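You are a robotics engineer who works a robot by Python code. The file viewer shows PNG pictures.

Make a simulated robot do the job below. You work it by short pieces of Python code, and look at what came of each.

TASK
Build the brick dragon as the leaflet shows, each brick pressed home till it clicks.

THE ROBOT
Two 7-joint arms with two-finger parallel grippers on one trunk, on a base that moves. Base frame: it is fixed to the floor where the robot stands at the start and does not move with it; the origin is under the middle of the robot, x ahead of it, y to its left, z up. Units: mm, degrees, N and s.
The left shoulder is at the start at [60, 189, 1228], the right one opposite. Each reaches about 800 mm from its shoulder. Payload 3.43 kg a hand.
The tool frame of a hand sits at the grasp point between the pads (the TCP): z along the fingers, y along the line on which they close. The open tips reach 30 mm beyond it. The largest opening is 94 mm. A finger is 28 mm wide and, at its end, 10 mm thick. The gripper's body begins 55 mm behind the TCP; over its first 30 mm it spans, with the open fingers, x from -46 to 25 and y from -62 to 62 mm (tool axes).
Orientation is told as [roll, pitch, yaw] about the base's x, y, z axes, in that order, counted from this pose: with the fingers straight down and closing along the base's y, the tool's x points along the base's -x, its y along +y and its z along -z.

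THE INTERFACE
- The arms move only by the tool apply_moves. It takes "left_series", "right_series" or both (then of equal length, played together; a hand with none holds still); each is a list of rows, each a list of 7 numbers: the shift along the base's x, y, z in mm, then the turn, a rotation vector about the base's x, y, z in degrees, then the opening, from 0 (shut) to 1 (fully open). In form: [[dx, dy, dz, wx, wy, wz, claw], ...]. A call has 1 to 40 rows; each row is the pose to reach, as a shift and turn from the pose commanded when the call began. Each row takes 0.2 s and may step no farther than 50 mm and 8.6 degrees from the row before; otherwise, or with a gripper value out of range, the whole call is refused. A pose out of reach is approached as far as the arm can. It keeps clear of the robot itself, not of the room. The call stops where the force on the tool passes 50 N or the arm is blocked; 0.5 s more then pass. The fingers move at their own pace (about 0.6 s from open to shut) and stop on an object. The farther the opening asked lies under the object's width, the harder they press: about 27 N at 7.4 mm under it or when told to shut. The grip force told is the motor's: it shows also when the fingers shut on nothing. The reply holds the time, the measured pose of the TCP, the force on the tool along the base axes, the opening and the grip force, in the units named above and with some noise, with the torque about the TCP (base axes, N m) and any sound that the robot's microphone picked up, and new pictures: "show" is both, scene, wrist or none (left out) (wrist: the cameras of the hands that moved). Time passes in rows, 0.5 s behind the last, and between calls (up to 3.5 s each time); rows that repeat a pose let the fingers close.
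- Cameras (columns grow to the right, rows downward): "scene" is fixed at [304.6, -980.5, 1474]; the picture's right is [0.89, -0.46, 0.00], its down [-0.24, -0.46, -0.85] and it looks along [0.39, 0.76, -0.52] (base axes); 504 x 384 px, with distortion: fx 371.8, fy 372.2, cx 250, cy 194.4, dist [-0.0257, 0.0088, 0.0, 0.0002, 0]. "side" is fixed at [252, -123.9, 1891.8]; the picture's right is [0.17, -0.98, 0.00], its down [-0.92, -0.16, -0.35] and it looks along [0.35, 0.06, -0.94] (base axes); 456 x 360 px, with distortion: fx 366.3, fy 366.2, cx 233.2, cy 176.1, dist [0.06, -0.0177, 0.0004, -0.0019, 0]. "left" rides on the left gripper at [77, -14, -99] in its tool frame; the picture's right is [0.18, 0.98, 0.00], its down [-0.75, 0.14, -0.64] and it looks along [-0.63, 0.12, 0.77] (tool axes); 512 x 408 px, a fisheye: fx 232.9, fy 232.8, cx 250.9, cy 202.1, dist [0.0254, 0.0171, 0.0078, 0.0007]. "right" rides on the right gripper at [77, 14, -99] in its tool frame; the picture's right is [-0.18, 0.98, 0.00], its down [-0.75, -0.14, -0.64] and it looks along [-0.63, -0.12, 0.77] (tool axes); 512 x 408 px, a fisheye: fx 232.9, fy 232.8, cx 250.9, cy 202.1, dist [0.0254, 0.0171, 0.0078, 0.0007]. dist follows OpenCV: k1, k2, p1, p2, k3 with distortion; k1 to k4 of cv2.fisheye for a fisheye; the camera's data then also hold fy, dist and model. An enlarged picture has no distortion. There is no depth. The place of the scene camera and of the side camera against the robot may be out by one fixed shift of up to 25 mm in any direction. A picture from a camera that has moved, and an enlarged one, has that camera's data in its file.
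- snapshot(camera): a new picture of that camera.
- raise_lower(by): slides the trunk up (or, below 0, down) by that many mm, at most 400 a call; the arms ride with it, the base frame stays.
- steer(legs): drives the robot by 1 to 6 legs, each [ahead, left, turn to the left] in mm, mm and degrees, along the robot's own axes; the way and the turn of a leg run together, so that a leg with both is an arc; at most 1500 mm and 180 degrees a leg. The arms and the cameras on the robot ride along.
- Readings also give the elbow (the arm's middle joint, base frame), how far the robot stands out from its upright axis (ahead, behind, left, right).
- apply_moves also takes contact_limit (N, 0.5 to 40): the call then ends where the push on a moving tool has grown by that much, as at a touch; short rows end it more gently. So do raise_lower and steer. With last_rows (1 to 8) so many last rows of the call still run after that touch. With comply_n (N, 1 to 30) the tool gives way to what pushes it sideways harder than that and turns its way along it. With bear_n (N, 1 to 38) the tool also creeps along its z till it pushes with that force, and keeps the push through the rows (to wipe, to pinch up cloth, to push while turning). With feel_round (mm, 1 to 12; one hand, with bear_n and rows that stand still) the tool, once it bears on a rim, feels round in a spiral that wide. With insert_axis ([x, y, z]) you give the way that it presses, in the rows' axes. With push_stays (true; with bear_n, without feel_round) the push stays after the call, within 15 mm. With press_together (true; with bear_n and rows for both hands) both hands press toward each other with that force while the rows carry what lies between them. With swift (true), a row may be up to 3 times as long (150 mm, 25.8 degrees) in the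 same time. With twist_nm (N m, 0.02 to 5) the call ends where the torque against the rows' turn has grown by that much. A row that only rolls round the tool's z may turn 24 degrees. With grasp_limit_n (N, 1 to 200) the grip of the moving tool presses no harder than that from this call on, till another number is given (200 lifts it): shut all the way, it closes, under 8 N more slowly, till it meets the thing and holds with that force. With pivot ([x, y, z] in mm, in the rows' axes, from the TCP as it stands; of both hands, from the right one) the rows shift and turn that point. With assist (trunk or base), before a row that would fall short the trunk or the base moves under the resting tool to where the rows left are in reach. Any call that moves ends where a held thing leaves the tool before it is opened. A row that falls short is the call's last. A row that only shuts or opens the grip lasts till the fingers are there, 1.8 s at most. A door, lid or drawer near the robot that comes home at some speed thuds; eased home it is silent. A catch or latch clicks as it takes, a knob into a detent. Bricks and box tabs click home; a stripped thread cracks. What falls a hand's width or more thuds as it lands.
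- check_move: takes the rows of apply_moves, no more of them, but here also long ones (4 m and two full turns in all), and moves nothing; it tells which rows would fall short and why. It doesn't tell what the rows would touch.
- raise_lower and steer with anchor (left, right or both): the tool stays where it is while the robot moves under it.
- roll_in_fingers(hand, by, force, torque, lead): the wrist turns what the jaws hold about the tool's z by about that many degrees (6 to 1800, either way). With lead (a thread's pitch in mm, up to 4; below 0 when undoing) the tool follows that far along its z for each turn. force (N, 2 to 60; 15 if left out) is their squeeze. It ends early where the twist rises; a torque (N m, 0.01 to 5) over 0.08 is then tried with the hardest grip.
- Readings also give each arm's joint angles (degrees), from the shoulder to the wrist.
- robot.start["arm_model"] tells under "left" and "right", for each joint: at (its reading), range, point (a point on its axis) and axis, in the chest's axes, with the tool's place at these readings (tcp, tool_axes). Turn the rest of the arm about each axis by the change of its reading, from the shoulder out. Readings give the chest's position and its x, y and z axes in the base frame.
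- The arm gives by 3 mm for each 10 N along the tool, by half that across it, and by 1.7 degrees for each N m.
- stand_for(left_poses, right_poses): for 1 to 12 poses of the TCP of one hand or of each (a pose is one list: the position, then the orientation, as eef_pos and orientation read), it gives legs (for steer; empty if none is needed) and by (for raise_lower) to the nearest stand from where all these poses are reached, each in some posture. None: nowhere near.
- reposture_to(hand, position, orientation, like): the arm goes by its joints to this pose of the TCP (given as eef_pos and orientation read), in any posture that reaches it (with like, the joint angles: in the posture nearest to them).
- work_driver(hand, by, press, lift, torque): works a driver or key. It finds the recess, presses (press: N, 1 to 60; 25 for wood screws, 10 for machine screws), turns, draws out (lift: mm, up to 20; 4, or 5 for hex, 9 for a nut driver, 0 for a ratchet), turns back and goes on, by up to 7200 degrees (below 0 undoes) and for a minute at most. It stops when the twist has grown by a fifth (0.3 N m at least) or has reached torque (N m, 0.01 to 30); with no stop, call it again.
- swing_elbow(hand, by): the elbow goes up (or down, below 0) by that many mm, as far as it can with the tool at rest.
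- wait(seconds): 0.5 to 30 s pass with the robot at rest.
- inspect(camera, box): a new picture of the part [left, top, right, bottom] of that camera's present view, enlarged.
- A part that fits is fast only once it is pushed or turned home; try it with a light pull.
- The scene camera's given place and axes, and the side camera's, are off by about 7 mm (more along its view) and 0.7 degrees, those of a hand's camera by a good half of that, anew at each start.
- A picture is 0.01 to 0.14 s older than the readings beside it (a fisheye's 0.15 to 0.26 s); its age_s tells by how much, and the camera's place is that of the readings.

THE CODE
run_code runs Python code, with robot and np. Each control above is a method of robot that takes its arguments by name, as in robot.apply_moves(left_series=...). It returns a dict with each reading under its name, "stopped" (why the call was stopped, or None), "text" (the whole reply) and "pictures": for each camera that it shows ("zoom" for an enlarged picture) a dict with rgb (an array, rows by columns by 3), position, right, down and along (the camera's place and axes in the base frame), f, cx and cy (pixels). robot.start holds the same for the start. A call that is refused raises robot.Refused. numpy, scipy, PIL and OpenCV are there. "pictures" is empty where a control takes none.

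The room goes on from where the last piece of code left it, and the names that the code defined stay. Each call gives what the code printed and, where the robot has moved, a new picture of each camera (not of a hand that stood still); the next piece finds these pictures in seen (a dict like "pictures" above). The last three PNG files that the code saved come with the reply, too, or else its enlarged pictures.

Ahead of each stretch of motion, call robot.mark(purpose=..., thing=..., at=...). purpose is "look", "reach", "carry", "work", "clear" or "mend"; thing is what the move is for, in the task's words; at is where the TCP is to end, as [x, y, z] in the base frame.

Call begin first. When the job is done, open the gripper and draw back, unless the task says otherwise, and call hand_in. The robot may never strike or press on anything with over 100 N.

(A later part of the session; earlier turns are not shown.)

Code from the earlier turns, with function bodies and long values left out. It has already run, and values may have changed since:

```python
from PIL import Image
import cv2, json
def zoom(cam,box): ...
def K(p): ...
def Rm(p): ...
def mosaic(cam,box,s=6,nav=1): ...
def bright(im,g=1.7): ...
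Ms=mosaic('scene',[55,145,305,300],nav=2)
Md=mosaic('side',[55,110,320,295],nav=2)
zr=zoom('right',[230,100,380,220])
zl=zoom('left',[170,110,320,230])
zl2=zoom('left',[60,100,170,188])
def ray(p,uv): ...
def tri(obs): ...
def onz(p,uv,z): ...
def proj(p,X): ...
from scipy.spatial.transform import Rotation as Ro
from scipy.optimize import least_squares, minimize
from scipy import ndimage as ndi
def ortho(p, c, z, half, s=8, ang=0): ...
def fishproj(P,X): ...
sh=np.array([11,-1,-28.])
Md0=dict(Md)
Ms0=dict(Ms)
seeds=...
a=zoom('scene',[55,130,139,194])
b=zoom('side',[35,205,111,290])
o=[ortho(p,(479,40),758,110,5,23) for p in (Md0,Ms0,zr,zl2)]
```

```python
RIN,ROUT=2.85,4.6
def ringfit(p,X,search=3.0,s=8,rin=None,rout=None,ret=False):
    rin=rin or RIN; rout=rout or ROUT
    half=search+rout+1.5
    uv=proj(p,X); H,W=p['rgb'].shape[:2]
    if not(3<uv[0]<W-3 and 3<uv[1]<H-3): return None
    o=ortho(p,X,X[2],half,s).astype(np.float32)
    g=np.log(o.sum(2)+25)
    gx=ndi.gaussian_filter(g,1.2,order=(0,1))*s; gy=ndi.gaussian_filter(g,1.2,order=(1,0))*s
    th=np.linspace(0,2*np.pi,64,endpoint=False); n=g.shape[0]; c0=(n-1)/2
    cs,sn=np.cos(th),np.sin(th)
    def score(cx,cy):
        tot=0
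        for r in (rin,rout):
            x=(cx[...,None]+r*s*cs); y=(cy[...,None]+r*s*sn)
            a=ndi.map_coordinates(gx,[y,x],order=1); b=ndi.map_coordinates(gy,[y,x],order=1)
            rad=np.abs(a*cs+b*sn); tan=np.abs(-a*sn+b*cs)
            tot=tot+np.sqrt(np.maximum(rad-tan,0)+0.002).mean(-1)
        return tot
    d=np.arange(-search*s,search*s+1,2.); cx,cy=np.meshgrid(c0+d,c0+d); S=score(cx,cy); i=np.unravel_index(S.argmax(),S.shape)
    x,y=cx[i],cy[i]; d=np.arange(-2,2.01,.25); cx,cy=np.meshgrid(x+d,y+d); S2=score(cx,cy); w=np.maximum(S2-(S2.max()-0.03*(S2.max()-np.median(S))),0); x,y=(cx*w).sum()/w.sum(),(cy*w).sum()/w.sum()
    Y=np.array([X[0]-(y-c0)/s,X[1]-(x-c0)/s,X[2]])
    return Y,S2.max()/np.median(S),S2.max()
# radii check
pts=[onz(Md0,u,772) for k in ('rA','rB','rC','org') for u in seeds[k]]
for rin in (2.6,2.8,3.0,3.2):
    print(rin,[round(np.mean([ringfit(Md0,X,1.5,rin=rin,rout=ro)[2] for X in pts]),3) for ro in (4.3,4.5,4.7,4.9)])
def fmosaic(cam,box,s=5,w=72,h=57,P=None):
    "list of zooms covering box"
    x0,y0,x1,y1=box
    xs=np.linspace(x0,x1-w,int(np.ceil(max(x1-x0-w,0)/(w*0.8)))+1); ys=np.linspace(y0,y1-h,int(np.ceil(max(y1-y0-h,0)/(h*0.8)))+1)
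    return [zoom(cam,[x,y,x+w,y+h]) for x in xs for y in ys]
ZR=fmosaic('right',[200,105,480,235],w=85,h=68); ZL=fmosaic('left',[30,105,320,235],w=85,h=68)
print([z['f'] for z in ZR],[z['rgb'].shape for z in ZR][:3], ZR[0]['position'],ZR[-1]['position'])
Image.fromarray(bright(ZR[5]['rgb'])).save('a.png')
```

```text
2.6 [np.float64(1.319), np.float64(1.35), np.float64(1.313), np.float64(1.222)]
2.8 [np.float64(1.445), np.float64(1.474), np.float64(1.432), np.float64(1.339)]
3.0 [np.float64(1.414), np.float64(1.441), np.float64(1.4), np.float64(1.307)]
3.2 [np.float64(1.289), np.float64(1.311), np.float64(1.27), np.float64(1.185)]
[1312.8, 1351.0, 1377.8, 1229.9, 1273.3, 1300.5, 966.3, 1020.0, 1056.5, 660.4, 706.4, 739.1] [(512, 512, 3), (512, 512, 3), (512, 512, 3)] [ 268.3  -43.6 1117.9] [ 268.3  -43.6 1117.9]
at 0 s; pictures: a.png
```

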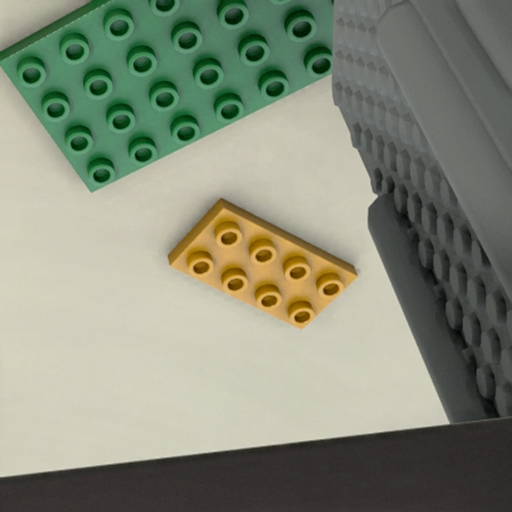

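```python
RIN,ROUT=2.87,4.5
PIT=16.0
def grid(nu,nv): return np.array([[(i-(nu-1)/2),(j-(nv-1)/2)] for i in range(nu) for j in range(nv)],float)
ST={'base':grid(12,4),'arch':grid(4,2),'org':grid(3,2),'plate':grid(4,2),'yA':np.array([[.5,-.5],[.5,.5]]),'head':np.array([[-1,-.5],[-1,.5]]),'h1':np.zeros((1,2)),'sp1':grid(3,2)}
for k in('rA','rB','rC','rD'): ST[k]=grid(2,2)
ST['yB']=ST['yA'];ST['sp2']=ST['yA'];ST['h2']=ST['h1']
def R2(a): a=np.radians(a); return np.array([[np.cos(a),-np.sin(a)],[np.sin(a),np.cos(a)]])
def studs(k,pose,pit=None):
    xy=ST[k]*(pit or PIT)@R2(pose[3]).T+pose[:2]; return np.c_[xy,np.full(len(xy),pose[2])]
yaw0={'rA':-56,'rB':-52,'rC':-84,'rD':-90,'arch':-124,'org':-141,'yA':-62,'yB':159,'plate':-128,'head':-72,'h1':0,'h2':0,'sp1':-68,'sp2':112}
PO={'base':np.array([479,40,758,-67.3])}
for k,v in seeds.items():
    z=758 if k=='plate' else 772
    m=np.array([onz(Md0,u,z) for u in v]).mean(0); c=m[:2]-R2(yaw0[k])@(ST[k].mean(0)*16); PO[k]=np.array([c[0],c[1],z,yaw0[k]])
def best_view(zs,X,mar=25):
    b=None
    for z in zs:
        uv=proj(z,X);H,W=z['rgb'].shape[:2]; m=min(uv[0],W-uv[0],uv[1],H-uv[1])
        if m>mar and (b is None or m>b[0]): b=(m,z)
    return b and b[1]
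def dircam(p,X):
    c=Rm(p)@(X-p['position']); return c/np.linalg.norm(c)
def collect(zs,poses,search,thr=1.6,keys=None):
    out=[]
    for k in keys or poses:
        for i,X in enumerate(studs(k,poses[k])):
            z=best_view(zs,X)
            if z is None: continue
            r=ringfit(z,X,search)
            if r and r[1]>thr: out.append((k,i,dircam(z,r[0]),r[1],r[0]-X))
    return out
views={'side':[Md0],'scene':[Ms0],'right':ZR,'left':ZL}
OB={c:collect(v,PO,5.5) for c,v in views.items()}
for c in OB:
    print(c)
    for k in PO:
        o=[x for x in OB[c] if x[0]==k]
        if o: print('  ',k,len(o),np.median([x[4][:2] for x in o],0),np.std([x[4][:2] for x in o],0),round(np.median([x[3] for x in o]),2))
```

```text
side
   base 48 [2.07 0.31] [0.22 0.34] 5.92
   rA 4 [0.38 0.5 ] [0.19 0.21] 5.13
   rB 4 [0.44 0.24] [0.18 0.16] 5.03
   rC 4 [ 0.19 -0.23] [0.24 0.22] 4.91
   rD 4 [0.08 0.33] [0.23 0.21] 4.99
   arch 8 [0.19 0.01] [0.49 0.28] 4.63
   org 6 [0.17 0.32] [0.24 0.34] 5.8
   yA 2 [-0.05 -0.13] [0.07 0.01] 5.52
   yB 2 [0.33 0.25] [0.25 0.01] 5.48
   plate 8 [0.18 0.04] [0.68 0.73] 5.58
   head 2 [0.11 0.32] [0.03 0.23] 5.3
   h1 1 [-0.07 -0.16] [0. 0.] 4.81
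   h2 1 [ 0.24 -0.45] [0. 0.] 4.76
   sp1 6 [0.11 0.39] [0.17 0.15] 5.7
   sp2 2 [0.07 0.06] [0.05 0.1 ] 5.07
scene
   base 48 [-1.26  1.04] [0.14 0.42] 4.74
   rA 4 [-2.95  0.81] [0.34 0.18] 4.58
   rB 4 [-2.69 -0.35] [0.23 0.15] 4.6
   rC 4 [-2.34 -4.3 ] [0.22 0.22] 6.14
   rD 4 [-3.65  3.1 ] [0.32 0.21] 4.46
   arch 8 [-2.75 -2.88] [0.57 0.32] 4.09
   org 6 [-3.89  1.8 ] [0.2  0.34] 4.71
   yA 2 [-3.6  -0.13] [0.1  0.06] 5.05
   yB 2 [-3.3   0.82] [0.37 0.12] 5.22
   plate 8 [-2.77  0.44] [0.67 0.58] 4.53
   head 2 [-4.43  4.22] [0.08 0.23] 4.55
   h1 1 [-3.16 -2.91] [0. 0.] 6.52
   h2 1 [-2.53 -4.37] [0. 0.] 6.12
   sp1 6 [-4.14  4.47] [0.28 0.13] 4.24
   sp2 2 [-2.59 -3.65] [0.08 0.07] 7.01
right
   base 46 [2.23 0.33] [2.32 1.56] 5.39
   rA 2 [-0.18  2.82] [2.67 1.25] 2.09
   rD 4 [-0.36 -1.32] [0.28 0.17] 5.71
   org 6 [ 0.22 -0.5 ] [0.25 0.38] 6.28
   yA 2 [ 3.2  -3.55] [2.53 1.54] 1.83
   yB 2 [-3.01  2.04] [2.58 2.59] 4.24
   plate 8 [ 0.29 -0.12] [0.69 0.75] 5.54
   head 2 [ 0.31 -0.9 ] [0.02 0.29] 6.12
   h1 1 [-0.47  0.15] [0. 0.] 5.65
   sp1 6 [ 0.02 -1.21] [0.18 0.15] 5.85
   sp2 2 [-0.94  0.65] [0.12 0.11] 5.83
left
   base 47 [-1.18 -0.24] [1.52 1.16] 6.18
   rC 4 [0.07 1.58] [0.14 0.09] 5.03
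   rD 4 [-1.82  1.99] [3.84 0.38] 3.45
   org 6 [-5.73  1.69] [0.1  0.17] 7.24
   yB 2 [-4.91  2.43] [0.35 0.09] 7.72
   plate 7 [2.8  2.17] [4.21 2.57] 1.85
   head 2 [-1.74  3.6 ] [4.  1.8] 3.15
   h1 1 [-2.52 -1.19] [0. 0.] 6.76
   h2 1 [-4.31 -5.05] [0. 0.] 2.61
   sp1 6 [-5.67  2.63] [3.69 4.12] 2.65
   sp2 2 [-0.98  0.32] [0.07 0.06] 5.77
at 0 s; pictures: none, as the robot has not moved
```

```python
CAL={c:np.zeros(6) for c in ('side','scene','left','right')}   # translation (cam axes, mm), rotvec (cam axes, deg)
def corr(p,c):
    q=dict(p); R=Rm(p); q['position']=np.array(p['position'],float)+R.T@c[:3]
    Rn=Ro.from_rotvec(np.radians(c[3:])).as_matrix().T@R
    u,_,vt=np.linalg.svd(Rn); Rn=u@vt
    q['right'],q['down'],q['along']=Rn; return q
def nom(p): return {k:p[k] for k in('position','right','down','along')}
ZT={'base':'b','plate':'p','h1':'h','h2':'h'}
def ba(frames,PO,CAL,freepit=False,verbose=True,sp=0.4,sr=0.06):
    keys=sorted({o[0] for f in frames for o in f['obs']}); cams=list(CAL)
    zt=sorted({ZT.get(k.split('#')[0],'r') for k in keys})
    x0=np.concatenate([np.concatenate([PO[k][[0,1,3]] for k in keys]),[np.mean([PO[k][2] for k in keys if ZT.get(k.split('#')[0],'r')==t]) for t in zt],np.concatenate([CAL[c] for c in cams]),np.zeros(6*len(frames)),[PIT]])
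    n1=3*len(keys);n2=n1+len(zt);n3=n2+6*len(cams)
    def unpack(x):
        P={k:np.array([x[3*i],x[3*i+1],x[n1+zt.index(ZT.get(k.split('#')[0],'r'))],x[3*i+2]]) for i,k in enumerate(keys)}
        return P,{c:x[n2+6*i:n2+6*i+6] for i,c in enumerate(cams)},x[n3:-1].reshape(-1,6),x[-1]
    D=[np.array([o[2] for o in f['obs']]) for f in frames]
    def res(x,split=False):
        P,C,F,pit=unpack(x); S={k:studs(k.split('#')[0],P[k],pit) for k in keys}; out=[]
        for j,f in enumerate(frames):
            q=corr(f['p'],C[f['cam']]+F[j]); X=np.array([S[o[0]][o[1]] for o in f['obs']])
            c=(X-q['position'])@Rm(q).T; dist=np.linalg.norm(c,axis=1,keepdims=True)
            out.append((c-D[j]*dist).ravel()/(0.12 if f['cam'] in('side','scene') else 0.1))
        if split: return out
        for c in cams: out.append(C[c]/(np.array([20,20,20,.7,.7,.7]) if c in('side','scene') else np.array([2,2,3,.3,.3,.3])))
        out.append((F/np.array([sp,sp,sp,sr,sr,sr])).ravel()); out.append([(pit-PIT)/(1 if freepit else 1e-3)])
        out.append([(P[k][3]-PO[k][3])*0.01 for k in keys])
        return np.concatenate(out)
    s=least_squares(res,x0,loss='soft_l1',f_scale=2.0,x_scale='jac')
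    P,C,F,pit=unpack(s.x)
    if verbose:
        print('pitch',pit,'cost',s.cost)
        for f,r,ff in zip(frames,res(s.x,True),F): r=np.linalg.norm(r.reshape(-1,3),axis=1)*0.1; print(f['cam'],len(r),'med',np.median(r).round(3),'max',r.max().round(2),ff)
        for c in C: print(c,C[c])
    return P,C,F
FR=[{'cam':c,'p':nom(p),'obs':[o for o in OB[c] if o[3]>4.0]} for c,p in (('side',Md),('scene',Ms),('right',ZR[0]),('left',ZL[0]))]
for c,p in (('side',Md),('scene',Ms)): CAL[c][:3]=Rm(p)@sh
P,C,F=ba(FR,PO,CAL,True); PO.update(P);CAL.update(C)
raw={'side':[Md],'scene':[Ms],'right':ZR,'left':ZL}
for f,ff in zip(FR,F): f['obs']=[o for o in collect([corr(z,CAL[f['cam']]+ff) for z in raw[f['cam']]],PO,2.5,3.3) if np.linalg.norm(o[4])<1]
P,C,F=ba(FR,PO,CAL,True); PO.update(P);CAL.update(C)
for k in PO: print(k,PO[k])
```

```text
pitch 15.796371659999762 cost 104.3195042816568
side 102 med 0.037 max 0.16 [-0.    0.    0.01  0.    0.   -0.  ]
scene 98 med 0.046 max 0.24 [ 0.    0.    0.01 -0.    0.   -0.  ]
right 67 med 0.043 max 0.18 [ 0.03 -0.04 -0.06 -0.01  0.   -0.01]
left 59 med 0.061 max 1.17 [-0.06  0.04  0.04 -0.01 -0.01  0.01]
side [-7.06  3.04 29.81  0.08  0.32 -0.43]
scene [ 2.75  9.42 26.08 -0.31  0.17 -0.4 ]
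left [-1.53  0.95  2.25 -0.22 -0.14  0.17]
right [ 0.66 -1.1  -4.49 -0.18  0.12 -0.33]
Traceback (most recent call last):
  File "code10", line 42, in <module>
    P,C,F=ba(FR,PO,CAL,True); PO.update(P);CAL.update(C)
          ~~^^^^^^^^^^^^^^^^
  File "code10", line 30, in ba
    s=least_squares(res,x0,loss='soft_l1',f_scale=2.0,x_scale='jac')
  File "code10", line 23, in res
    c=(X-q['position'])@Rm(q).T; dist=np.linalg.norm(c,axis=1,keepdims=True)
       ~^~~~~~~~~~~~~~
ValueError: operands could not be broadcast together with shapes (0,) (3,)
at 0 s; pictures: none, as the robot has not moved
```

```python
FR=[{'cam':c,'p':nom(p),'obs':[o for o in OB[c] if o[3]>4.0]} for c,p in (('side',Md),('scene',Ms),('right',ZR[0]),('left',ZL[0]))]
P,C,F=ba(FR,PO,CAL,False); PO.update(P);CAL.update(C)
for f,ff in zip(FR,F): f['obs']=[o for o in collect([corr(z,CAL[f['cam']]+ff) for z in raw[f['cam']]],PO,2.5,3.3) if np.linalg.norm(o[4])<1]
P,C,F=ba(FR,PO,CAL,False); PO.update(P);CAL.update(C)
for k in PO: print(k,PO[k])
Mdc=corr(Md,CAL['side']);Msc=corr(Ms,CAL['scene'])
# mat level from brick bottom corners
for a,b in [((1019,741),None),((651,821),(407,411)),((916,580),(725,441)),((1291,603),None),((501,748),(412,329)),((679,241),None),((1163,278),(1130,442))]:
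    if b: print(tri([(Mdc,a),(Msc,b)]))
print(tri([(Mdc,(1346,46)),(Msc,(1468,440))]),tri([(Mdc,(1557,738)),(Msc,(929,881))]),tri([(Mdc,(64,302)),(Msc,(611,61))]))
print(tri([(Mdc,(880,92)),(Msc,(1128,263))]))
```

```text
pitch 15.999989197538046 cost 105.39802949124802
side 102 med 0.037 max 0.16 [-0.    0.    0.01  0.    0.   -0.  ]
scene 98 med 0.047 max 0.24 [ 0.    0.    0.01 -0.    0.   -0.  ]
right 67 med 0.044 max 0.18 [-0.04 -0.03 -0.06 -0.01  0.   -0.01]
left 59 med 0.062 max 1.19 [ 0.01  0.04  0.05 -0.01 -0.01  0.01]
side [-4.44  0.11 20.89  0.08  0.32 -0.42]
scene [ 9.68 12.06 13.87 -0.31  0.17 -0.4 ]
left [ 0.27  1.13  3.24 -0.22 -0.14  0.17]
right [-0.96 -0.85 -4.04 -0.18  0.12 -0.32]
Traceback (most recent call last):
  File "code11", line 5, in <module>
    P,C,F=ba(FR,PO,CAL,False); PO.update(P);CAL.update(C)
          ~~^^^^^^^^^^^^^^^^^
  File "code10", line 30, in ba
    s=least_squares(res,x0,loss='soft_l1',f_scale=2.0,x_scale='jac')
  File "code10", line 23, in res
    c=(X-q['position'])@Rm(q).T; dist=np.linalg.norm(c,axis=1,keepdims=True)
       ~^~~~~~~~~~~~~~
ValueError: operands could not be broadcast together with shapes (0,) (3,)
at 0 s; pictures: none, as the robot has not moved
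```

```python
def ringfit(p,X,search=3.0,s=8):
    S0=max(search,5.0); half=S0+ROUT+1.5
    uv=proj(p,X); H,W=p['rgb'].shape[:2]
    if not(3<uv[0]<W-3 and 3<uv[1]<H-3): return None
    o=ortho(p,X,X[2],half,s).astype(np.float32)
    g=np.log(o.sum(2)+25)
    gx=ndi.gaussian_filter(g,1.2,order=(0,1))*s; gy=ndi.gaussian_filter(g,1.2,order=(1,0))*s
    th=np.linspace(0,2*np.pi,64,endpoint=False); n=g.shape[0]; c0=(n-1)/2
    cs,sn=np.cos(th),np.sin(th)
    def score(cx,cy):
        tot=0
        for r in (RIN,ROUT):
            x=(cx[...,None]+r*s*cs); y=(cy[...,None]+r*s*sn)
            a=ndi.map_coordinates(gx,[y,x],order=1); b=ndi.map_coordinates(gy,[y,x],order=1)
            rad=np.abs(a*cs+b*sn); tan=np.abs(-a*sn+b*cs)
            tot=tot+np.sqrt(np.maximum(rad-tan,0)+0.002).mean(-1)
        return tot
    d=np.arange(-S0*s,S0*s+1,2.); cx,cy=np.meshgrid(c0+d,c0+d); S=score(cx,cy); med=np.median(S)
    S=np.where(np.hypot(cx-c0,cy-c0)<=search*s,S,0); i=np.unravel_index(S.argmax(),S.shape)
    x,y=cx[i],cy[i]; d=np.arange(-2,2.01,.25); cx,cy=np.meshgrid(x+d,y+d); S2=score(cx,cy); w=np.maximum(S2-(S2.max()-0.03*abs(S2.max()-med)-1e-9),0); x,y=(cx*w).sum()/w.sum(),(cy*w).sum()/w.sum()
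    Y=np.array([X[0]-(y-c0)/s,X[1]-(x-c0)/s,X[2]])
    return Y,S2.max()/med,S2.max()
for f,ff in zip(FR,F): f['obs']=[o for o in collect([corr(z,CAL[f['cam']]+ff) for z in raw[f['cam']]],PO,2.5,3.6) if np.linalg.norm(o[4])<0.8]
print([len(f['obs']) for f in FR])
P,C,F=ba(FR,PO,CAL,False); PO.update(P);CAL.update(C)
for k in PO: print(k,PO[k])
Mdc=corr(Md,CAL['side']);Msc=corr(Ms,CAL['scene'])
for a,b in [((651,821),(407,411)),((916,580),(779,449)),((501,748),(412,329)),((1163,278),(1130,442)),((1019,741),(629,549))]:
    print(tri([(Mdc,a),(Msc,b)]))
print(tri([(Mdc,(1346,46)),(Msc,(1468,440))]),tri([(Mdc,(1557,738)),(Msc,(929,881))]),tri([(Mdc,(64,302)),(Msc,(611,61))]))
print(tri([(Mdc,(880,92)),(Msc,(1128,263))]))
```

```text
[102, 102, 68, 69]
pitch 15.9999938802282 cost 58.05522531566196
side 102 med 0.037 max 0.11 [-0.    0.    0.01  0.    0.   -0.  ]
scene 102 med 0.047 max 0.22 [ 0.    0.    0.01 -0.    0.   -0.  ]
right 68 med 0.04 max 0.17 [-0.03 -0.03 -0.06 -0.01  0.01 -0.01]
left 69 med 0.046 max 0.13 [ 0.01  0.04  0.05 -0.01 -0.    0.01]
side [-2.92  0.32 21.16  0.1   0.24 -0.39]
scene [ 9.33 12.49 14.3  -0.29  0.19 -0.39]
left [ 0.18  1.04  2.94 -0.33 -0.08  0.24]
right [-0.81 -0.79 -3.81 -0.18  0.14 -0.3 ]
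base [480.64  41.18 757.83 -66.96]
rA [753.74 178.43 770.66 -54.04]
rB [735.53 101.7  770.66 -50.56]
rC [ 709.02 -179.35  770.66  -85.23]
rD [572.9  298.55 770.66 -88.01]
arch [ 788.67  -70.72  770.66 -122.04]
org [ 464.28  205.95  770.66 -142.19]
yA [648.08 139.69 770.66 -61.44]
yB [556.33 160.52 770.66 161.37]
plate [ 594.66   25.05  757.92 -130.57]
head [474.68 328.46 770.66 -73.48]
h1 [464.25 -91.58 770.58  -0.  ]
h2 [ 783.57 -136.83  770.58   -0.  ]
sp1 [524.57 367.08 770.66 -66.81]
sp2 [ 595.05 -166.41  770.66  111.79]
(array([414.18, 117.69, 748.3 ]), [0.2, 0.2])
(array([580.42,  12.37, 729.95]), [11.8, 11.8])
(array([435.27, 202.65, 748.4 ]), [1.6, 1.6])
(array([759.24, -89.21, 748.02]), [0.4, 0.4])
(array([488.91, -58.88, 748.44]), [0.4, 0.4])
(array([ 925.51, -170.11,  747.05]), [0.2, 0.2]) (array([ 541.27, -333.14,  743.54]), [0.0, 0.0]) (array([635.72, 508.74, 746.47]), [0.4, 0.4])
(array([848.51,  91.9 , 741.42]), [0.6, 0.6])
at 0 s; pictures: none, as the robot has not moved
```

```python
ZM=747.3
def gp(k,yaw=None): return [PO[k][0],PO[k][1],ZM+6+30,0,0,PO[k][3] if yaw is None else yaw]
b=PO['base']
def cell(u,v=1.5,P=None):
    P=PO['base'] if P is None else P
    return P[:2]+R2(P[3])@np.array([(u-5.5)*PIT,(v-1.5)*PIT])
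pl=lambda u,z,yaw=-67:[*cell(u),z,0,0,yaw]
L=[gp('rA'),gp('rD'),gp('org',38),gp('yA'),gp('yB',-19),gp('head'),pl(1.5,790),pl(8,880)]
Rr=[gp('rB'),gp('rC'),gp('arch',58),gp('plate',50),gp('h1',0),gp('h2',0),pl(1.5,790),pl(8,900)]
tl=lambda A:[[float(v) for v in a] for a in A]
r=robot.stand_for(left_poses=tl(L),right_poses=tl(Rr)); print(r['text'])
Sr=robot.start['pictures']['right'];Sl=robot.start['pictures']['left']
a=zoom('right',[170,0,400,70]); b_=zoom('left',[110,0,280,60]); c=zoom('scene',[0,250,180,384]); d=zoom('side',[100,270,300,360])
Image.fromarray(bright(np.hstack([a['rgb'],b_['rgb']]))).save('a.png');Image.fromarray(bright(c['rgb'])).save('b.png');Image.fromarray(bright(d['rgb'])).save('c.png')
```

```text
legs: [[225.0, -75.0, 0.0], [0.0, 0.0, 15.0]]
by: -100.0
at 0 s; pictures: scene, side, a.png, b.png, c.png
```

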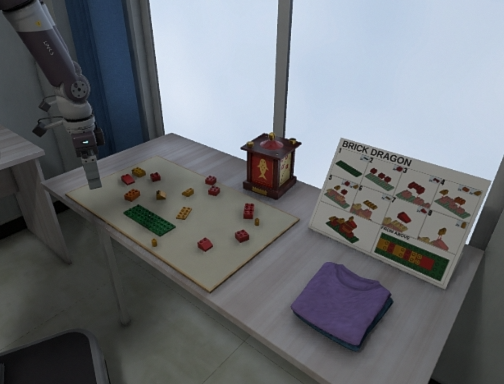

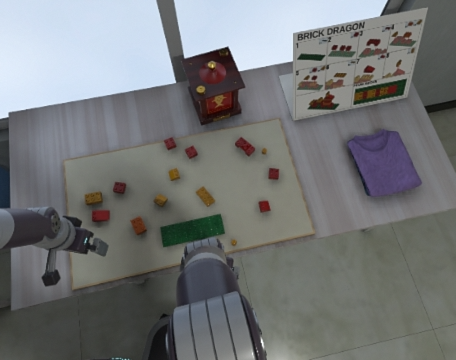

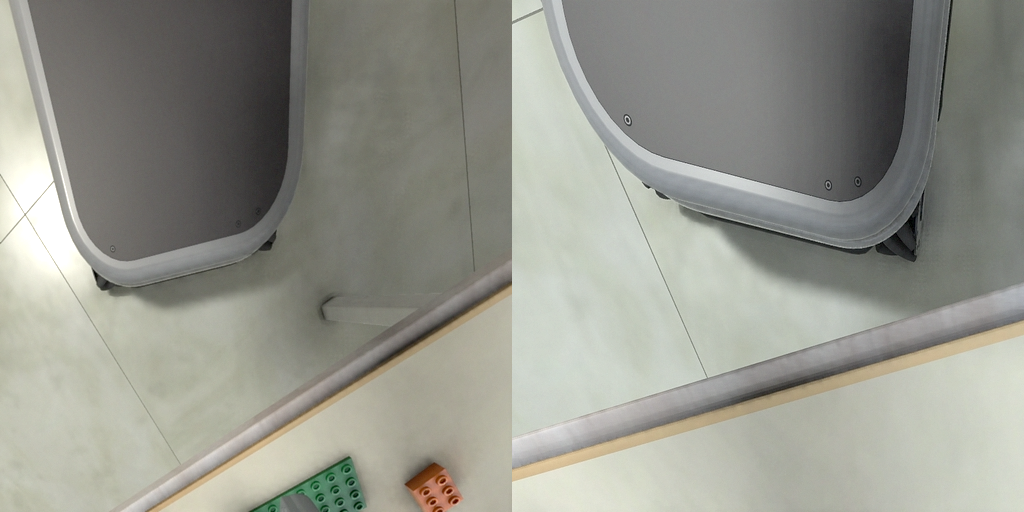

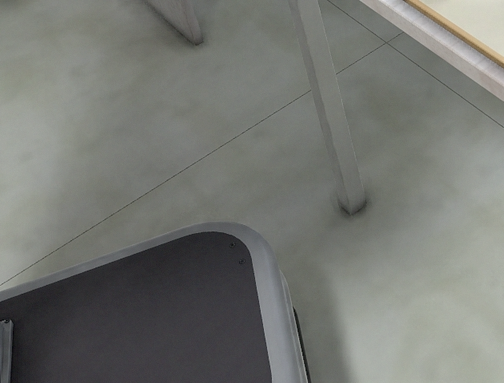

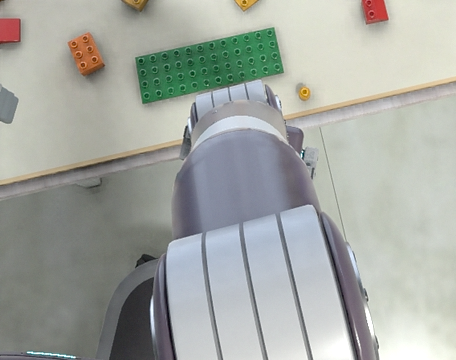

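```python
ac,bc,cc=corr(a,CAL['right']),corr(b_,CAL['left']),corr(c,CAL['scene'])
X=tri([(ac,(258,211)),(bc,(857-512,181)),(cc,(232,245))]);print(X)
zt=X[0][2]
print('col',onz(cc,(8,323),zt),onz(cc,(8,380),zt),onz(cc,(8,323),zt+10))
print('corners',onz(ac,(112,248),zt),onz(cc,(0,291),zt),onz(cc,(283,290),zt),onz(ac,(120,287),zt),onz(ac,(255,250),zt))
print('leg',tri([(ac,(324,308)),(cc,(352,210))]))
e=zoom('side',[0,300,150,360]); f_=zoom('scene',[0,330,70,384]); g_=zoom('right',[200,0,330,25])
Image.fromarray(bright(e['rgb'])).save('a.png');Image.fromarray(bright(f_['rgb'])).save('b.png')
# table front edge
S=corr(robot.start['pictures']['side'],CAL['side'])
for u in [(12,309),(455,208)]: print(onz(S,u,741))
```

```text
(array([174.82, 125.65, 244.2 ]), [0.6, 0.4, 0.4])
col [-94.46 131.08 244.2 ] [-90.87  44.04 244.2 ] [-91.08 121.91 254.2 ]
corners [ 174.02 -126.3   244.2 ] [-106.01  188.77  244.2 ] [226.37  20.26 244.2 ] [ 226.07 -125.85  244.2 ] [221.07 120.35 244.2 ]
leg (array([338.96, 328.36,   1.35]), [1.1, 1.1])
[162.55 505.86 741.  ]
[ 703.99 -769.71  741.  ]
at 0 s; pictures: a.png, b.png
```

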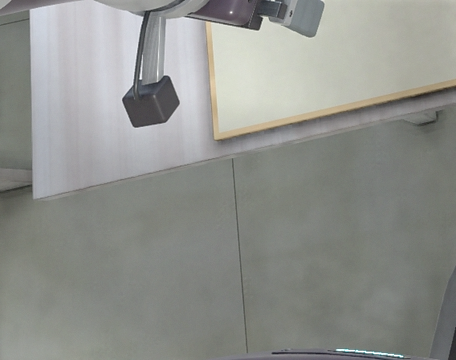

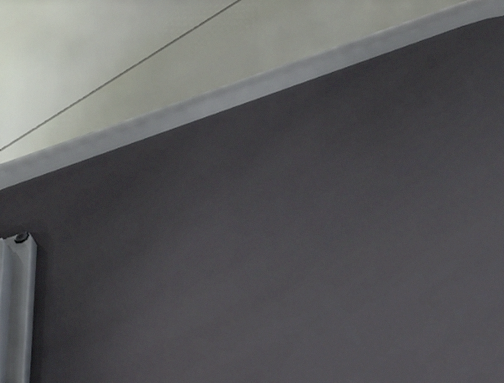

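```python
AM=robot.start['arm_model']
def fk(h,q,allp=False):
    m=AM[h];R=np.eye(3);t=np.zeros(3);pts=[]
    for i in range(7):
        p=np.array(m['point'][i]);Ri=Ro.from_rotvec(np.radians(q[i]-m['at'][i])*np.array(m['axis'][i])).as_matrix()
        pts.append(R@p+t); t=t+R@(p-Ri@p);R=R@Ri
    out=R@np.array(m['tcp'])+t,R@np.array(m['tool_axes']).T
    return (*out,np.array(pts)) if allp else out
R0=np.diag([-1.,1,-1])
def Rtool(o): return Ro.from_euler('xyz',o,degrees=True).as_matrix()@R0
def ik(h,pos,yaw,stand,q0=None):
    x,y,hd,cz=stand; Rb=Ro.from_euler('z',hd,degrees=True).as_matrix()
    p=Rb.T@(np.array(pos)-[x,y,cz]);Rt=Rb.T@Rtool([0,0,yaw]); rg=np.array(AM[h]['range']);q0=np.array(AM[h]['at'] if q0 is None else q0)
    def res(q):
        a,B=fk(h,q); return np.r_[a-p,np.degrees(Ro.from_matrix(B@Rt.T).as_rotvec())*3,(q-rg.mean(1))/(rg[:,1]-rg[:,0])*0.3]
    s=least_squares(res,q0,bounds=(rg[:,0],rg[:,1])); return s.x,np.linalg.norm(s.fun[:6])
def al(a,l): return R2(23)@[a,l]
for st in [(225,-75,15,1128),(*al(200,-170),23,1128),(*al(200,-170),23,1180),(*al(220,-190),23,1160)]:
    print(np.round(st))
    for h,A in(('left',L),('right',Rr)):
        for g in A:
            q,e=ik(h,g[:3],g[5],st); print('  ',h,np.round(g),q.round(0),round(e,1))
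```

```text
[ 225  -75   15 1128]
   left [754. 178. 783.   0.   0. -54.] [ -9.  71.  14.  51.   0.  44. -60.] 0.0
   left [573. 299. 783.   0.   0. -88.] [  12.   47.   31.   87.    0.   16. -116.] 0.0
   left [464. 206. 783.   0.   0.  38.] [  5.  37.  39. 114.  -0. -10.  18.] 0.0
   left [648. 140. 783.   0.   0. -61.] [-13.  51.  28.  80.   0.  21. -64.] 0.0
   left [556. 161. 783.   0.   0. -19.] [ -8.  41.  35.  99.   1.   5. -26.] 0.0
   left [475. 328. 783.   0.   0. -73.] [  25.   40.   35.  101.    0.    4. -114.] 0.0
   left [456. 100. 790.   0.   0. -67.] [-21.  35.  40. 118.  -0. -13. -61.] 0.0
   left [496.   4. 880.   0.   0. -67.] [-39.  20.  33. 116.   0.  11. -43.] 0.0
   right [736. 102. 783.   0.   0. -51.] [-25.  73.  13.  48.   0.  46.  91.] 0.0
   right [ 709. -179.  783.    0.    0.  -85.] [ 5. 47. 31. 87. -0. 16. 95.] 0.0
   right [789. -71. 783.   0.   0.  58.] [ -6.  63.  20.  62.  -0.  36. -37.] 0.0
   right [595.  25. 783.   0.   0.  50.] [-30.  46.  31.  89.   0.  14.  -5.] 0.0
   right [464. -92. 783.   0.   0.   0.] [-34.  36.  42. 121.  -0. -19.  49.] 0.0
   right [ 784. -137.  783.    0.    0.    0.] [ 2. 58. 23. 68. -0. 31. 13.] 0.0
   right [456. 100. 790.   0.   0. -67.] [-55.  43.  32.  92.   0.  13. 137.] 0.0
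   right [496.   4. 900.   0.   0. -67.] [-41.  18.  32. 115.   0.  16. 123.] 0.0
[ 251.  -78.   23. 1128.]
   left [754. 178. 783.   0.   0. -54.] [-16.  72.  14.  50.   0.  45. -61.] 0.0
   left [573. 299. 783.   0.   0. -88.] [   5.   47.   30.   87.    0.   16. -116.] 0.0
   left [464. 206. 783.   0.   0.  38.] [ -2.  37.  39. 113.  -0.  -9.  18.] 0.0
   left [648. 140. 783.   0.   0. -61.] [-20.  51.  28.  80.   0.  22. -65.] 0.0
   left [556. 161. 783.   0.   0. -19.] [-16.  41.  34.  99.   1.   6. -27.] 0.0
   left [475. 328. 783.   0.   0. -73.] [  18.   41.   35.  100.    0.    5. -114.] 0.0
   left [456. 100. 790.   0.   0. -67.] [-28.  35.  40. 118.  -0. -13. -62.] 0.0
   left [496.   4. 880.   0.   0. -67.] [-46.  20.  33. 116.   0.  11. -44.] 0.0
   right [736. 102. 783.   0.   0. -51.] [-20.  62.  20.  62.  -0.  35.  93.] 0.0
   right [ 709. -179.  783.    0.    0.  -85.] [14. 42. 34. 97. -0.  7. 94.] 0.0
   right [789. -71. 783.   0.   0.  58.] [  2.  54.  26.  75.  -0.  26. -37.] 0.0
   right [595.  25. 783.   0.   0.  50.] [-27.  42.  34.  98.   0.   7.  -0.] 0.0
   right [464. -92. 783.   0.   0.   0.] [-35.  37.  44. 126.  -0. -28.  58.] 0.0
   right [ 784. -137.  783.    0.    0.    0.] [10. 51. 28. 80. -0. 21. 13.] 0.0
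   right [456. 100. 790.   0.   0. -67.] [-54.  41.  33.  97.   0.   8. 144.] 0.0
   right [496.   4. 900.   0.   0. -67.] [-40.  15.  32. 123.   0.  10. 130.] 0.0
[ 251.  -78.   23. 1180.]
   left [754. 178. 783.   0.   0. -54.] [-16.  82.  11.  43.   0.  44. -61.] 0.0
   left [573. 299. 783.   0.   0. -88.] [   5.   56.   30.   81.    0.   13. -116.] 0.0
   left [464. 206. 783.   0.   0.  38.] [ -2.  47.  40. 105.  -0. -13.  17.] 0.0
   left [648. 140. 783.   0.   0. -61.] [-20.  60.  27.  74.   0.  19. -65.] 0.0
   left [556. 161. 783.   0.   0. -19.] [-16.  51.  35.  92.   2.   2. -28.] 0.0
   left [475. 328. 783.   0.   0. -73.] [ 18.  53.  31.  96. -54.  -0. -60.] 0.0
   left [456. 100. 790.   0.   0. -67.] [-28.  46.  42. 110.  -0. -17. -62.] 0.0
   left [496.   4. 880.   0.   0. -67.] [-46.  30.  36. 111.   1.   3. -45.] 0.0
   right [736. 102. 783.   0.   0. -51.] [-20.  72.  19.  56.  -0.  33.  93.] 0.0
   right [ 709. -179.  783.    0.    0.  -85.] [ 14.  60.  18. 102.  46.  -0.  48.] 0.0
   right [789. -71. 783.   0.   0.  58.] [  2.  63.  25.  69.  -0.  23. -37.] 0.0
   right [595.  25. 783.   0.   0.  50.] [-27.  51.  34.  91.   0.   3.  -0.] 0.0
   right [464. -92. 783.   0.   0.   0.] [-35.  48.  47. 116.  -0. -31.  58.] 0.0
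   right [ 784. -137.  783.    0.    0.    0.] [10. 60. 27. 74. -0. 18. 13.] 0.0
   right [456. 100. 790.   0.   0. -67.] [-54.  51.  34.  91.   1.   4. 143.] 0.0
   right [496.   4. 900.   0.   0. -67.] [-40.  28.  30. 122.  62.   0.  68.] 0.0
[ 277.  -89.   23. 1160.]
   left [754. 178. 783.   0.   0. -54.] [-15.  71.  17.  54.   0.  37. -62.] 0.0
   left [573. 299. 783.   0.   0. -88.] [   8.   51.   32.   87.    0.   11. -119.] 0.0
   left [464. 206. 783.   0.   0.  38.] [  2.  43.  41. 111.  -0. -16.  13.] 0.0
   left [648. 140. 783.   0.   0. -61.] [-18.  53.  30.  82.   0.  15. -66.] 0.0
   left [556. 161. 783.   0.   0. -19.] [-13.  43.  40.  97. -12.  -0. -17.] 0.0
   left [475. 328. 783.   0.   0. -73.] [ 22.  46.  36.  98. -57.  -0. -62.] 0.0
   left [456. 100. 790.   0.   0. -67.] [-25.  42.  43. 117.  -0. -22. -65.] 0.0
   left [496.   4. 880.   0.   0. -67.] [-46.  23.  37. 118.   3.   2. -47.] 0.0
   right [736. 102. 783.   0.   0. -51.] [-23.  66.  21.  62.  -0.  32.  97.] 0.0
   right [ 709. -179.  783.    0.    0.  -85.] [12. 46. 36. 98. 46. -0. 51.] 0.0
   right [789. -71. 783.   0.   0.  58.] [ -1.  57.  27.  76.  -0.  20. -34.] 0.0
   right [595.  25. 783.   0.   0.  50.] [-31.  47.  35.  95.   0.   3.   4.] 0.0
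   right [464. -92. 783.   0.   0.   0.] [-45.  44.  46. 120.  -0. -31.  68.] 0.0
   right [ 784. -137.  783.    0.    0.    0.] [ 8. 53. 30. 82. -0. 15. 15.] 0.0
   right [456. 100. 790.   0.   0. -67.] [-59.  47.  33.  93.   0.   7. 148.] 0.0
   right [496.   4. 900.   0.   0. -67.] [-46.  33.  14. 133.  65.   0.  72.] 0.0
at 0 s; pictures: none, as the robot has not moved
```

```python
th=np.radians(22); V=np.array([[np.sin(th),-(1-np.cos(th))],[1-np.cos(th),np.sin(th)]])/th
leg=np.linalg.solve(V,[250,-66]); print(leg)
robot.mark(purpose='reach',thing='red 2x2 brick',at=[573,299,783])
r=robot.steer(legs=[[float(leg[0]),float(leg[1]),22]]); print(r['text'])
PRE={'r':r}
if not r['stopped']:
    ZL1=fmosaic('left',[100,60,340,235],w=85,h=68); ZR1=fmosaic('right',[150,60,400,235],w=85,h=68)
    r=robot.raise_lower(by=-85); print(r['text'])
```

```text
[ 234.25 -113.18]
clock: 2.5
left_eef_pos: [486.9, 310.2, 986.9]
left_orientation: [-0.1, 0.1, 21.6]
left_ft_force: [-0.5, -0.1, 0.3]
left_ft_torque: [0.0, 0.05, -0.02]
left_opening: 94.2
left_grip_force: 0.0
left_joint angles: [14.2, 15.3, 40.5, 107.4, 0.1, 16.8, -14.3]
left_elbow: [395.4, 243.7, 1442.2]
right_eef_pos: [596.1, 7.2, 1018.8]
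right_orientation: [-0.1, 0.1, 21.6]
right_ft_force: [-0.3, 0.1, 0.4]
right_ft_torque: [0.05, -0.01, -0.01]
right_opening: 94.3
right_grip_force: 0.0
right_joint angles: [-24.6, 19.0, 25.1, 116.0, -0.1, 19.9, 24.6]
right_elbow: [507.4, -82.7, 1467.9]
trunk travel left (down, up): [-800.0, 190.0]
robot x, y, heading: [249.2, -62.2, 21.7]
stands out: [404.0, 253.0, 326.0, 275.0]
chest position: [253.6, -64.1, 1227.9]
chest axes: [[0.9297, 0.3684, -0.0013], [-0.3684, 0.9297, -0.0006], [0.001, 0.001, 1.0]]
clock: 4.0
left_eef_pos: [486.6, 309.2, 902.1]
left_orientation: [-0.1, 0.1, 21.6]
left_ft_force: [0.1, 0.8, -1.0]
left_ft_torque: [-0.03, 0.01, 0.03]
left_opening: 94.2
left_grip_force: 0.2
left_joint angles: [14.2, 15.4, 40.5, 107.3, 0.1, 16.8, -14.3]
left_elbow: [398.4, 244.0, 1358.3]
right_eef_pos: [595.0, 5.6, 935.1]
right_orientation: [-0.1, 0.1, 21.6]
right_ft_force: [-0.2, 0.6, 0.3]
right_ft_torque: [-0.02, -0.02, 0.06]
right_opening: 94.3
right_grip_force: 0.2
right_joint angles: [-24.5, 19.0, 25.3, 115.7, 0.0, 20.1, 24.6]
right_elbow: [509.1, -82.8, 1382.2]
trunk travel left (down, up): [-715.0, 275.0]
robot x, y, heading: [249.1, -62.2, 21.7]
stands out: [404.0, 253.0, 326.0, 275.0]
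chest position: [253.8, -64.2, 1143.1]
chest axes: [[0.9296, 0.3685, -0.0011], [-0.3685, 0.9296, -0.0006], [0.0009, 0.0009, 1.0]]
at 4 s; pictures: scene, right, left, side, 160_zoom.png, 161_zoom.png, 162_zoom.png
```

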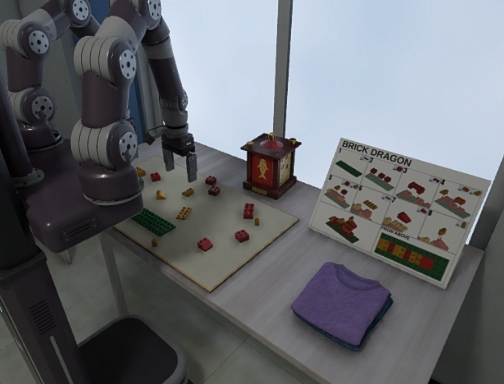

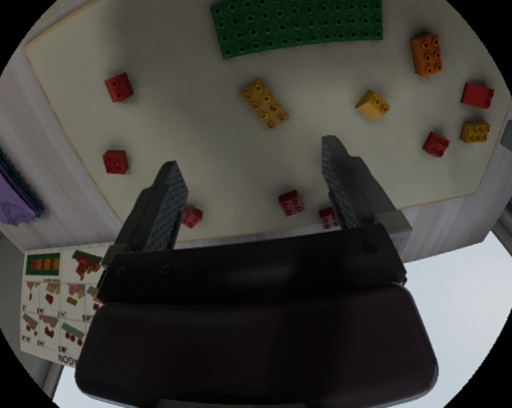

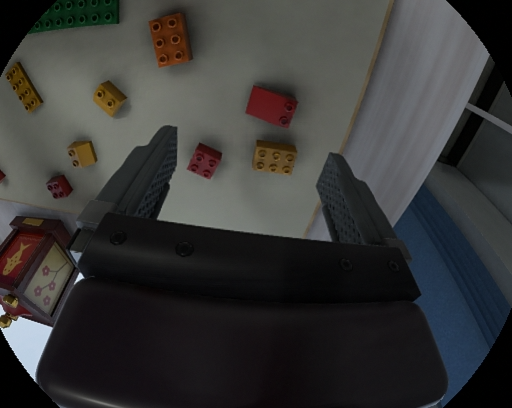

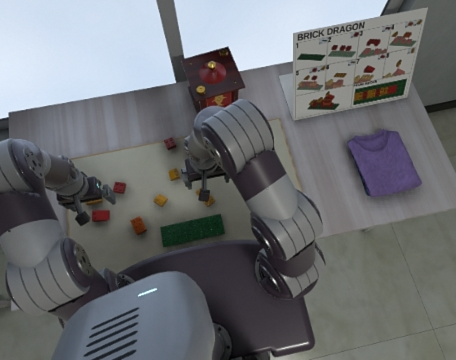

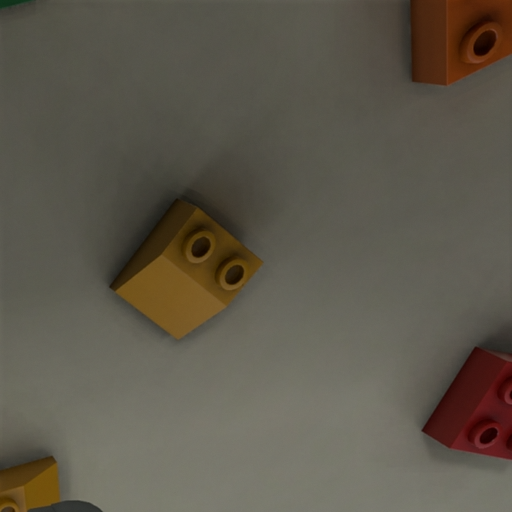

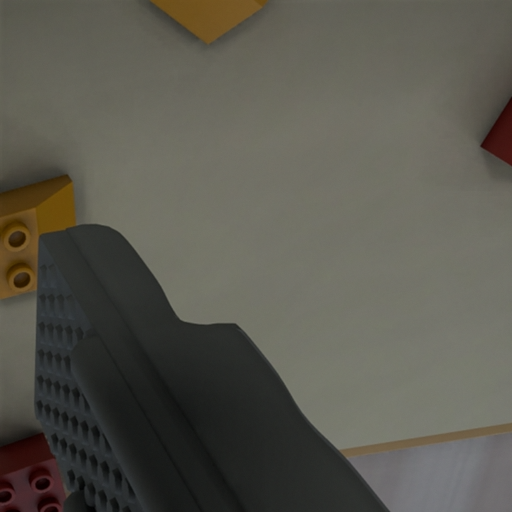

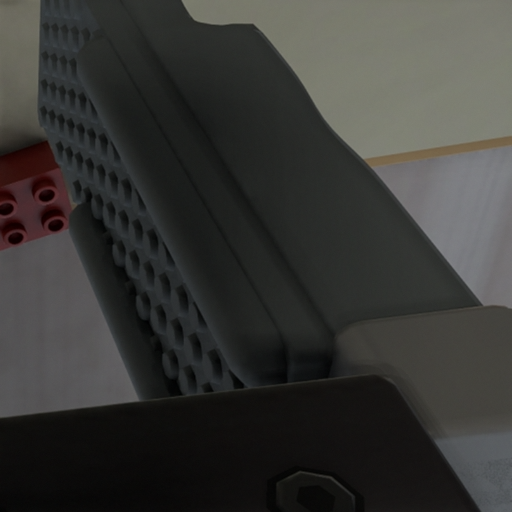

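```python
def thumb(ims,name='a.png',h=None,g=1.6):
    ims=[bright(i['rgb'] if isinstance(i,dict) else i,g) for i in ims]; h=h or ims[0].shape[0]
    Image.fromarray(np.hstack([cv2.resize(i,(int(i.shape[1]*h/i.shape[0]),h),interpolation=cv2.INTER_AREA) for i in ims])).save(name)
def blank(): Image.fromarray(np.zeros((8,8,3),np.uint8)).save('a.png')
def zoomat(cam,P,Xs,pad=12,minw=60):
    uv=np.array([fishproj(P,X) for X in Xs]); H,W=P['rgb'].shape[:2]
    ok=(uv[:,0]>4)&(uv[:,0]<W-4)&(uv[:,1]>4)&(uv[:,1]<H-4)
    ok&=np.array([(Rm(P)@(X-P['position']))[2]/np.linalg.norm(X-P['position'])>0.35 for X in Xs])
    if not ok.any(): return None
    uv=uv[ok]; c=(uv.min(0)+uv.max(0))/2; hw=np.maximum((uv.max(0)-uv.min(0))/2+pad,minw/2)
    box=[max(0,c[0]-hw[0]),max(0,c[1]-hw[1]),min(W,c[0]+hw[0]),min(H,c[1]+hw[1])]
    try: return zoom(cam,box)
    except robot.Refused as e: return None
def shoot(cam,poses,keys):
    P=corr(robot.snapshot(camera=cam)['pictures'][cam],CAL[cam]); zs=[]
    for k in keys:
        S=studs(k.split('#')[0],poses[k]); groups=[S[i:i+16] for i in range(0,len(S),16)]
        for G in groups:
            pts=np.vstack([G+d for d in([9,0,0],[-9,0,0],[0,9,0],[0,-9,0])])
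            z=zoomat(cam,P,pts,pad=5)
            if z is not None: zs.append(z)
    return zs
def frame(cam,zs,poses,keys,search=5,thr=4.0):
    obs=collect([corr(z,CAL[cam]) for z in zs],poses,search,thr,keys)
    f={'cam':cam,'p':nom(zs[0]),'obs':obs}
    # robust camera-only fit, then drop outliers
    if len(obs)>=8:
        X=np.array([studs(o[0],poses[o[0]])[o[1]] for o in obs]);D=np.array([o[2] for o in obs])
        def res(x):
            q=corr(f['p'],CAL[cam]+x);c=(X-q['position'])@Rm(q).T; return np.r_[(c-D*np.linalg.norm(c,axis=1,keepdims=True)).ravel()/0.1,x/np.array([3,3,3,.5,.5,.5])]
        s=least_squares(res,np.zeros(6),loss='cauchy',f_scale=3); e=np.linalg.norm(s.fun[:-6].reshape(-1,3),axis=1)*.1
        f['obs']=[o for o,ee in zip(obs,e) if ee<0.7]; f['d']=s.x
    return f
ks=[k for k in PO]
ZL2=shoot('left',PO,ks);ZR2=shoot('right',PO,ks)
for cam,zs in(('left',ZL1),('right',ZR1),('left',ZL2),('right',ZR2)):
    f=frame(cam,zs,PO,ks,6.5);FR.append(f);print(cam,len(f['obs']),f.get('d'))
P,C,F=ba(FR,PO,CAL,False)
P2,C2,F2=ba(FR,PO,CAL,True)
print(P['base'],P2['base'],P['rD'],P2['rD']); blank()
```

```text
left 17 [-1.01  0.44  1.83 -0.13 -0.03 -0.1 ]
right 26 [ 1.73 -0.38  0.9   0.04  0.   -0.14]
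left 72 [ 1.34  1.74  1.98 -0.07 -0.02 -0.09]
right 90 [ 2.26 -0.73 -0.19 -0.02  0.08 -0.01]
pitch 15.999972488975953 cost 117.1638998464211
side 102 med 0.039 max 0.16 [-0.   -0.    0.01 -0.    0.   -0.  ]
scene 102 med 0.045 max 0.26 [ 0.    0.01  0.01 -0.    0.   -0.  ]
right 68 med 0.044 max 0.18 [-0.42  0.79 -0.1  -0.02 -0.03  0.02]
left 69 med 0.052 max 0.14 [ 0.28 -0.13 -0.94  0.03  0.01  0.07]
left 17 med 0.039 max 0.08 [-1.66 -0.22  0.43 -0.   -0.03 -0.03]
right 26 med 0.042 max 0.14 [-0.08 -0.13  0.61  0.04 -0.03 -0.08]
left 72 med 0.042 max 0.15 [ 0.44  0.51  0.33 -0.05  0.01 -0.02]
right 90 med 0.042 max 0.14 [ 0.45 -0.56 -0.49 -0.02  0.06  0.04]
side [-0.68 -2.54 22.18 -0.02  0.28 -0.19]
scene [ 8.6  14.59 13.2  -0.28  0.34 -0.27]
left [-1.96  2.64  5.72 -0.32 -0.25  0.34]
right [-1.74 -0.56 -2.34 -0.13  0.04 -0.19]
pitch 15.944611548008526 cost 116.39143091944274
side 102 med 0.039 max 0.16 [-0.   -0.    0.01 -0.    0.   -0.  ]
scene 102 med 0.045 max 0.26 [ 0.    0.01  0.01 -0.    0.   -0.  ]
right 68 med 0.044 max 0.18 [-0.36  0.87  0.03 -0.02 -0.03  0.02]
left 69 med 0.053 max 0.14 [ 0.27 -0.07 -0.7   0.03  0.01  0.07]
left 17 med 0.039 max 0.08 [-1.63 -0.32  0.5   0.   -0.03 -0.03]
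right 26 med 0.041 max 0.13 [-0.07 -0.21  0.58  0.04 -0.03 -0.08]
left 72 med 0.042 max 0.15 [ 0.48  0.56  0.18 -0.05  0.01 -0.02]
right 90 med 0.042 max 0.14 [ 0.46 -0.48 -0.74 -0.03  0.06  0.04]
side [-2.48 -2.16 24.85 -0.02  0.28 -0.19]
scene [ 6.4  13.36 17.53 -0.28  0.34 -0.27]
left [-1.38  2.85  5.6  -0.32 -0.25  0.34]
right [-0.16 -0.73 -2.5  -0.13  0.04 -0.19]
[482.15  38.83 757.21 -67.16] [481.64  40.16 758.42 -67.17] [575.24 295.88 770.01 -88.33] [574.41 296.32 771.18 -88.33]
at 4 s; pictures: a.png
```

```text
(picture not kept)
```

```python
PO.update(P);CAL.update(C)
LAST=r; OPEN={'left':1.0,'right':1.0}; LOG=[]
def pos(h): return np.array(LAST[h+'_eef_pos'],float)
def ori(h): return np.array(LAST[h+'_orientation'],float)
def wrap(a): return (a+180)%360-180
def curve(pts,rad=35):
    pts=[np.array(p,float) for p in pts]; out=[pts[0]]
    for i in range(1,len(pts)-1):
        a,b,c=pts[i-1],pts[i],pts[i+1]; la,lc=np.linalg.norm(a-b),np.linalg.norm(c-b)
        if la<1e-6 or lc<1e-6: continue
        p0=b+(a-b)/la*min(rad,la*(0.5 if i>1 else 0.7)); p2=b+(c-b)/lc*min(rad,lc*(0.5 if i<len(pts)-2 else 0.7))
        for t in np.linspace(0,1,12): out.append((1-t)**2*p0+2*t*(1-t)*b+t*t*p2)
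    out.append(pts[-1]); out=np.array(out); s=np.r_[0,np.cumsum(np.linalg.norm(np.diff(out,axis=0),axis=1))]
    return out,s
def ease(t,a=0.28):
    v=1/(1-a); return np.where(t<a,v*t*t/(2*a),np.where(t>1-a,1-v*(1-t)**2/(2*a),v*(t-a/2)))
def plan(h,via,yaw=None,op=None,n=None,vmax=42,tr=(0,1),opr=(0,0.6),rp=(0,0),dyaw=None):
    p0=pos(h);o0=ori(h); C_,s=curve([p0]+list(via)); 
    dy=dyaw if dyaw is not None else (0 if yaw is None else wrap(yaw-o0[2]))
    need=max(int(np.ceil(max(s[-1]/vmax/0.72,abs(dy)/8.2/0.8/(tr[1]-tr[0])))),2)
    n=max(n or 0,need); t=np.arange(1,n+1)/n; e=ease(t)
    Pp=np.stack([np.interp(e*s[-1],s,C_[:,i]) for i in range(3)],1)-p0
    w=ease(np.clip((t-tr[0])/(tr[1]-tr[0]),0,1),0.2); rows=[]
    op=OPEN[h] if op is None else op; wo=np.clip((t-opr[0])/(opr[1]-opr[0]),0,1)
    Rs=Ro.from_euler('xyz',o0,degrees=True)
    for i in range(n):
        tg=[o0[0]+(rp[0]-o0[0])*w[i],o0[1]+(rp[1]-o0[1])*w[i],o0[2]+dy*w[i]]
        rv=np.degrees((Ro.from_euler('xyz',tg,degrees=True)*Rs.inv()).as_rotvec())
        rows.append([*map(float,Pp[i]),*map(float,rv),float(OPEN[h]+(op-OPEN[h])*wo[i])])
    return rows
def brief(r,hs=('left','right')):
    print('t',r['clock'],'stopped:',r['stopped'])
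    for h in hs:
        if h+'_eef_pos' in r: print(' ',h,r[h+'_eef_pos'],r[h+'_orientation'],'F',r[h+'_ft_force'],'T',r[h+'_ft_torque'],'op',r[h+'_opening'],r[h+'_grip_force'],'q',np.round(r[h+'_joint angles']))
    known=('clock','left_','right_','trunk travel','robot x','stands out','chest ')
    for l in r['text'].split('\n'):
        if not l.startswith(known): print('  >>',l)
def do(left=None,right=None,**kw):
    global LAST
    a={}
    if left: a['left_series']=left
    if right: a['right_series']=right
    r=robot.apply_moves(**a,**kw); LAST={**LAST,**r}; LOG.append(r)
    if left: OPEN['left']=left[-1][6]
    if right: OPEN['right']=right[-1][6]
    brief(r,[h for h,x in(('left',left),('right',right)) if x]); return r
def go(L=None,R=None,check=True,**kw):
    n=max(len(plan(h,**a)) for h,a in(('left',L),('right',R)) if a)
    l=plan('left',**{**L,'n':n}) if L else None; r_=plan('right',**{**R,'n':n}) if R else None
    if check:
        a={k:v for k,v in(('left_series',l),('right_series',r_)) if v}; c=robot.check_move(**a); print('check:',c['text'][:300])
        if 'fall short' in c['text'] and 'no row' not in c['text'].lower() and 'none' not in c['text'].lower(): raise RuntimeError('short')
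    return do(l,r_,**kw)
ZG=ZM+7.5+30
l=plan('left',[[*PO['rD'][:2],ZG+45]],yaw=PO['rD'][3]+90,op=0.6); r_=plan('right',[[*PO['rC'][:2],ZG+60],],yaw=PO['rC'][3]+180,op=0.6)
print(len(l),len(r_)); print(robot.check_move(right_series=r_)['text'])
robot.mark(purpose='reach',thing='red 2x2 brick',at=[*map(float,PO['rD'][:2]),ZG])
go(dict(via=[[*PO['rD'][:2],ZG+45]],yaw=PO['rD'][3]+90,op=0.6),dict(via=[[*PO['rC'][:2],ZG+45]],yaw=PO['rC'][3]+180,op=0.6),check=False)
ZL3=shoot('left',PO,ks);ZR3=shoot('right',PO,ks)
for cam,zs in(('left',ZL3),('right',ZR3)):
    f=frame(cam,zs,PO,ks,6.5);FR.append(f);print(cam,len(f['obs']),f.get('d'),{o[0] for o in f['obs']})
P,C,F=ba(FR,PO,CAL,False); blank()
```

```text
4 12
every row is in reach
t 7.5 stopped: None
  left [574.4, 296.9, 829.5] [0.0, 0.1, 1.9] F [0.6, 0.0, -0.1] T [0.03, -0.01, 0.0] op 57.0 0.1 q [  5.  36.  38.  88.   0.  18. -24.]
  right [708.3, -182.4, 828.7] [-0.1, -0.2, 94.4] F [0.0, 0.5, -0.7] T [0.01, 0.01, 0.0] op 56.9 0.0 q [ 15.  36.  32. 103.   1.   9. -90.]
  >> left joints allow a turn about the tool's z of: [140.0, -190.0]
  >> right joints allow a turn about the tool's z of: [260.0, -80.0]
left 30 [-0.11  0.16  0.07 -0.05 -0.12 -0.12] {'yB', 'base', 'arch', 'sp1', 'plate', 'head', 'rB', 'yA'}
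right 35 [ 2.3  -2.06 -1.08 -0.09 -0.   -0.02] {'rC', 'h1', 'base', 'sp2'}
pitch 15.99990036096045 cost 128.30694452141535
side 102 med 0.039 max 0.16 [-0.   -0.    0.01 -0.    0.   -0.  ]
scene 102 med 0.046 max 0.27 [ 0.    0.01  0.01 -0.    0.   -0.  ]
right 68 med 0.045 max 0.18 [-0.68  0.69 -0.34 -0.   -0.03  0.02]
left 69 med 0.054 max 0.14 [ 0.17 -0.33 -1.17  0.06  0.04  0.1 ]
left 17 med 0.04 max 0.08 [-1.55 -0.13  0.56 -0.01 -0.02 -0.01]
right 26 med 0.042 max 0.14 [-0.03  0.07  0.71  0.05 -0.03 -0.08]
left 72 med 0.04 max 0.15 [ 0.45  0.75  0.48 -0.03  0.04  0.01]
right 90 med 0.041 max 0.15 [ 0.53 -0.25 -0.4  -0.01  0.06  0.04]
left 30 med 0.031 max 0.08 [ 0.14 -0.02 -0.14 -0.03 -0.08 -0.09]
right 35 med 0.027 max 0.13 [ 0.1  -0.43  0.11 -0.04  0.01 -0.01]
side [-2.02 -3.16 22.4  -0.02  0.25 -0.29]
scene [ 9.73 13.42 15.05 -0.29  0.25 -0.32]
left [-0.41  2.85  6.   -0.34 -0.21  0.23]
right [-0.08 -0.48 -2.07 -0.15  0.11 -0.27]
at 8 s; pictures: scene, right, left, side, a.png
```

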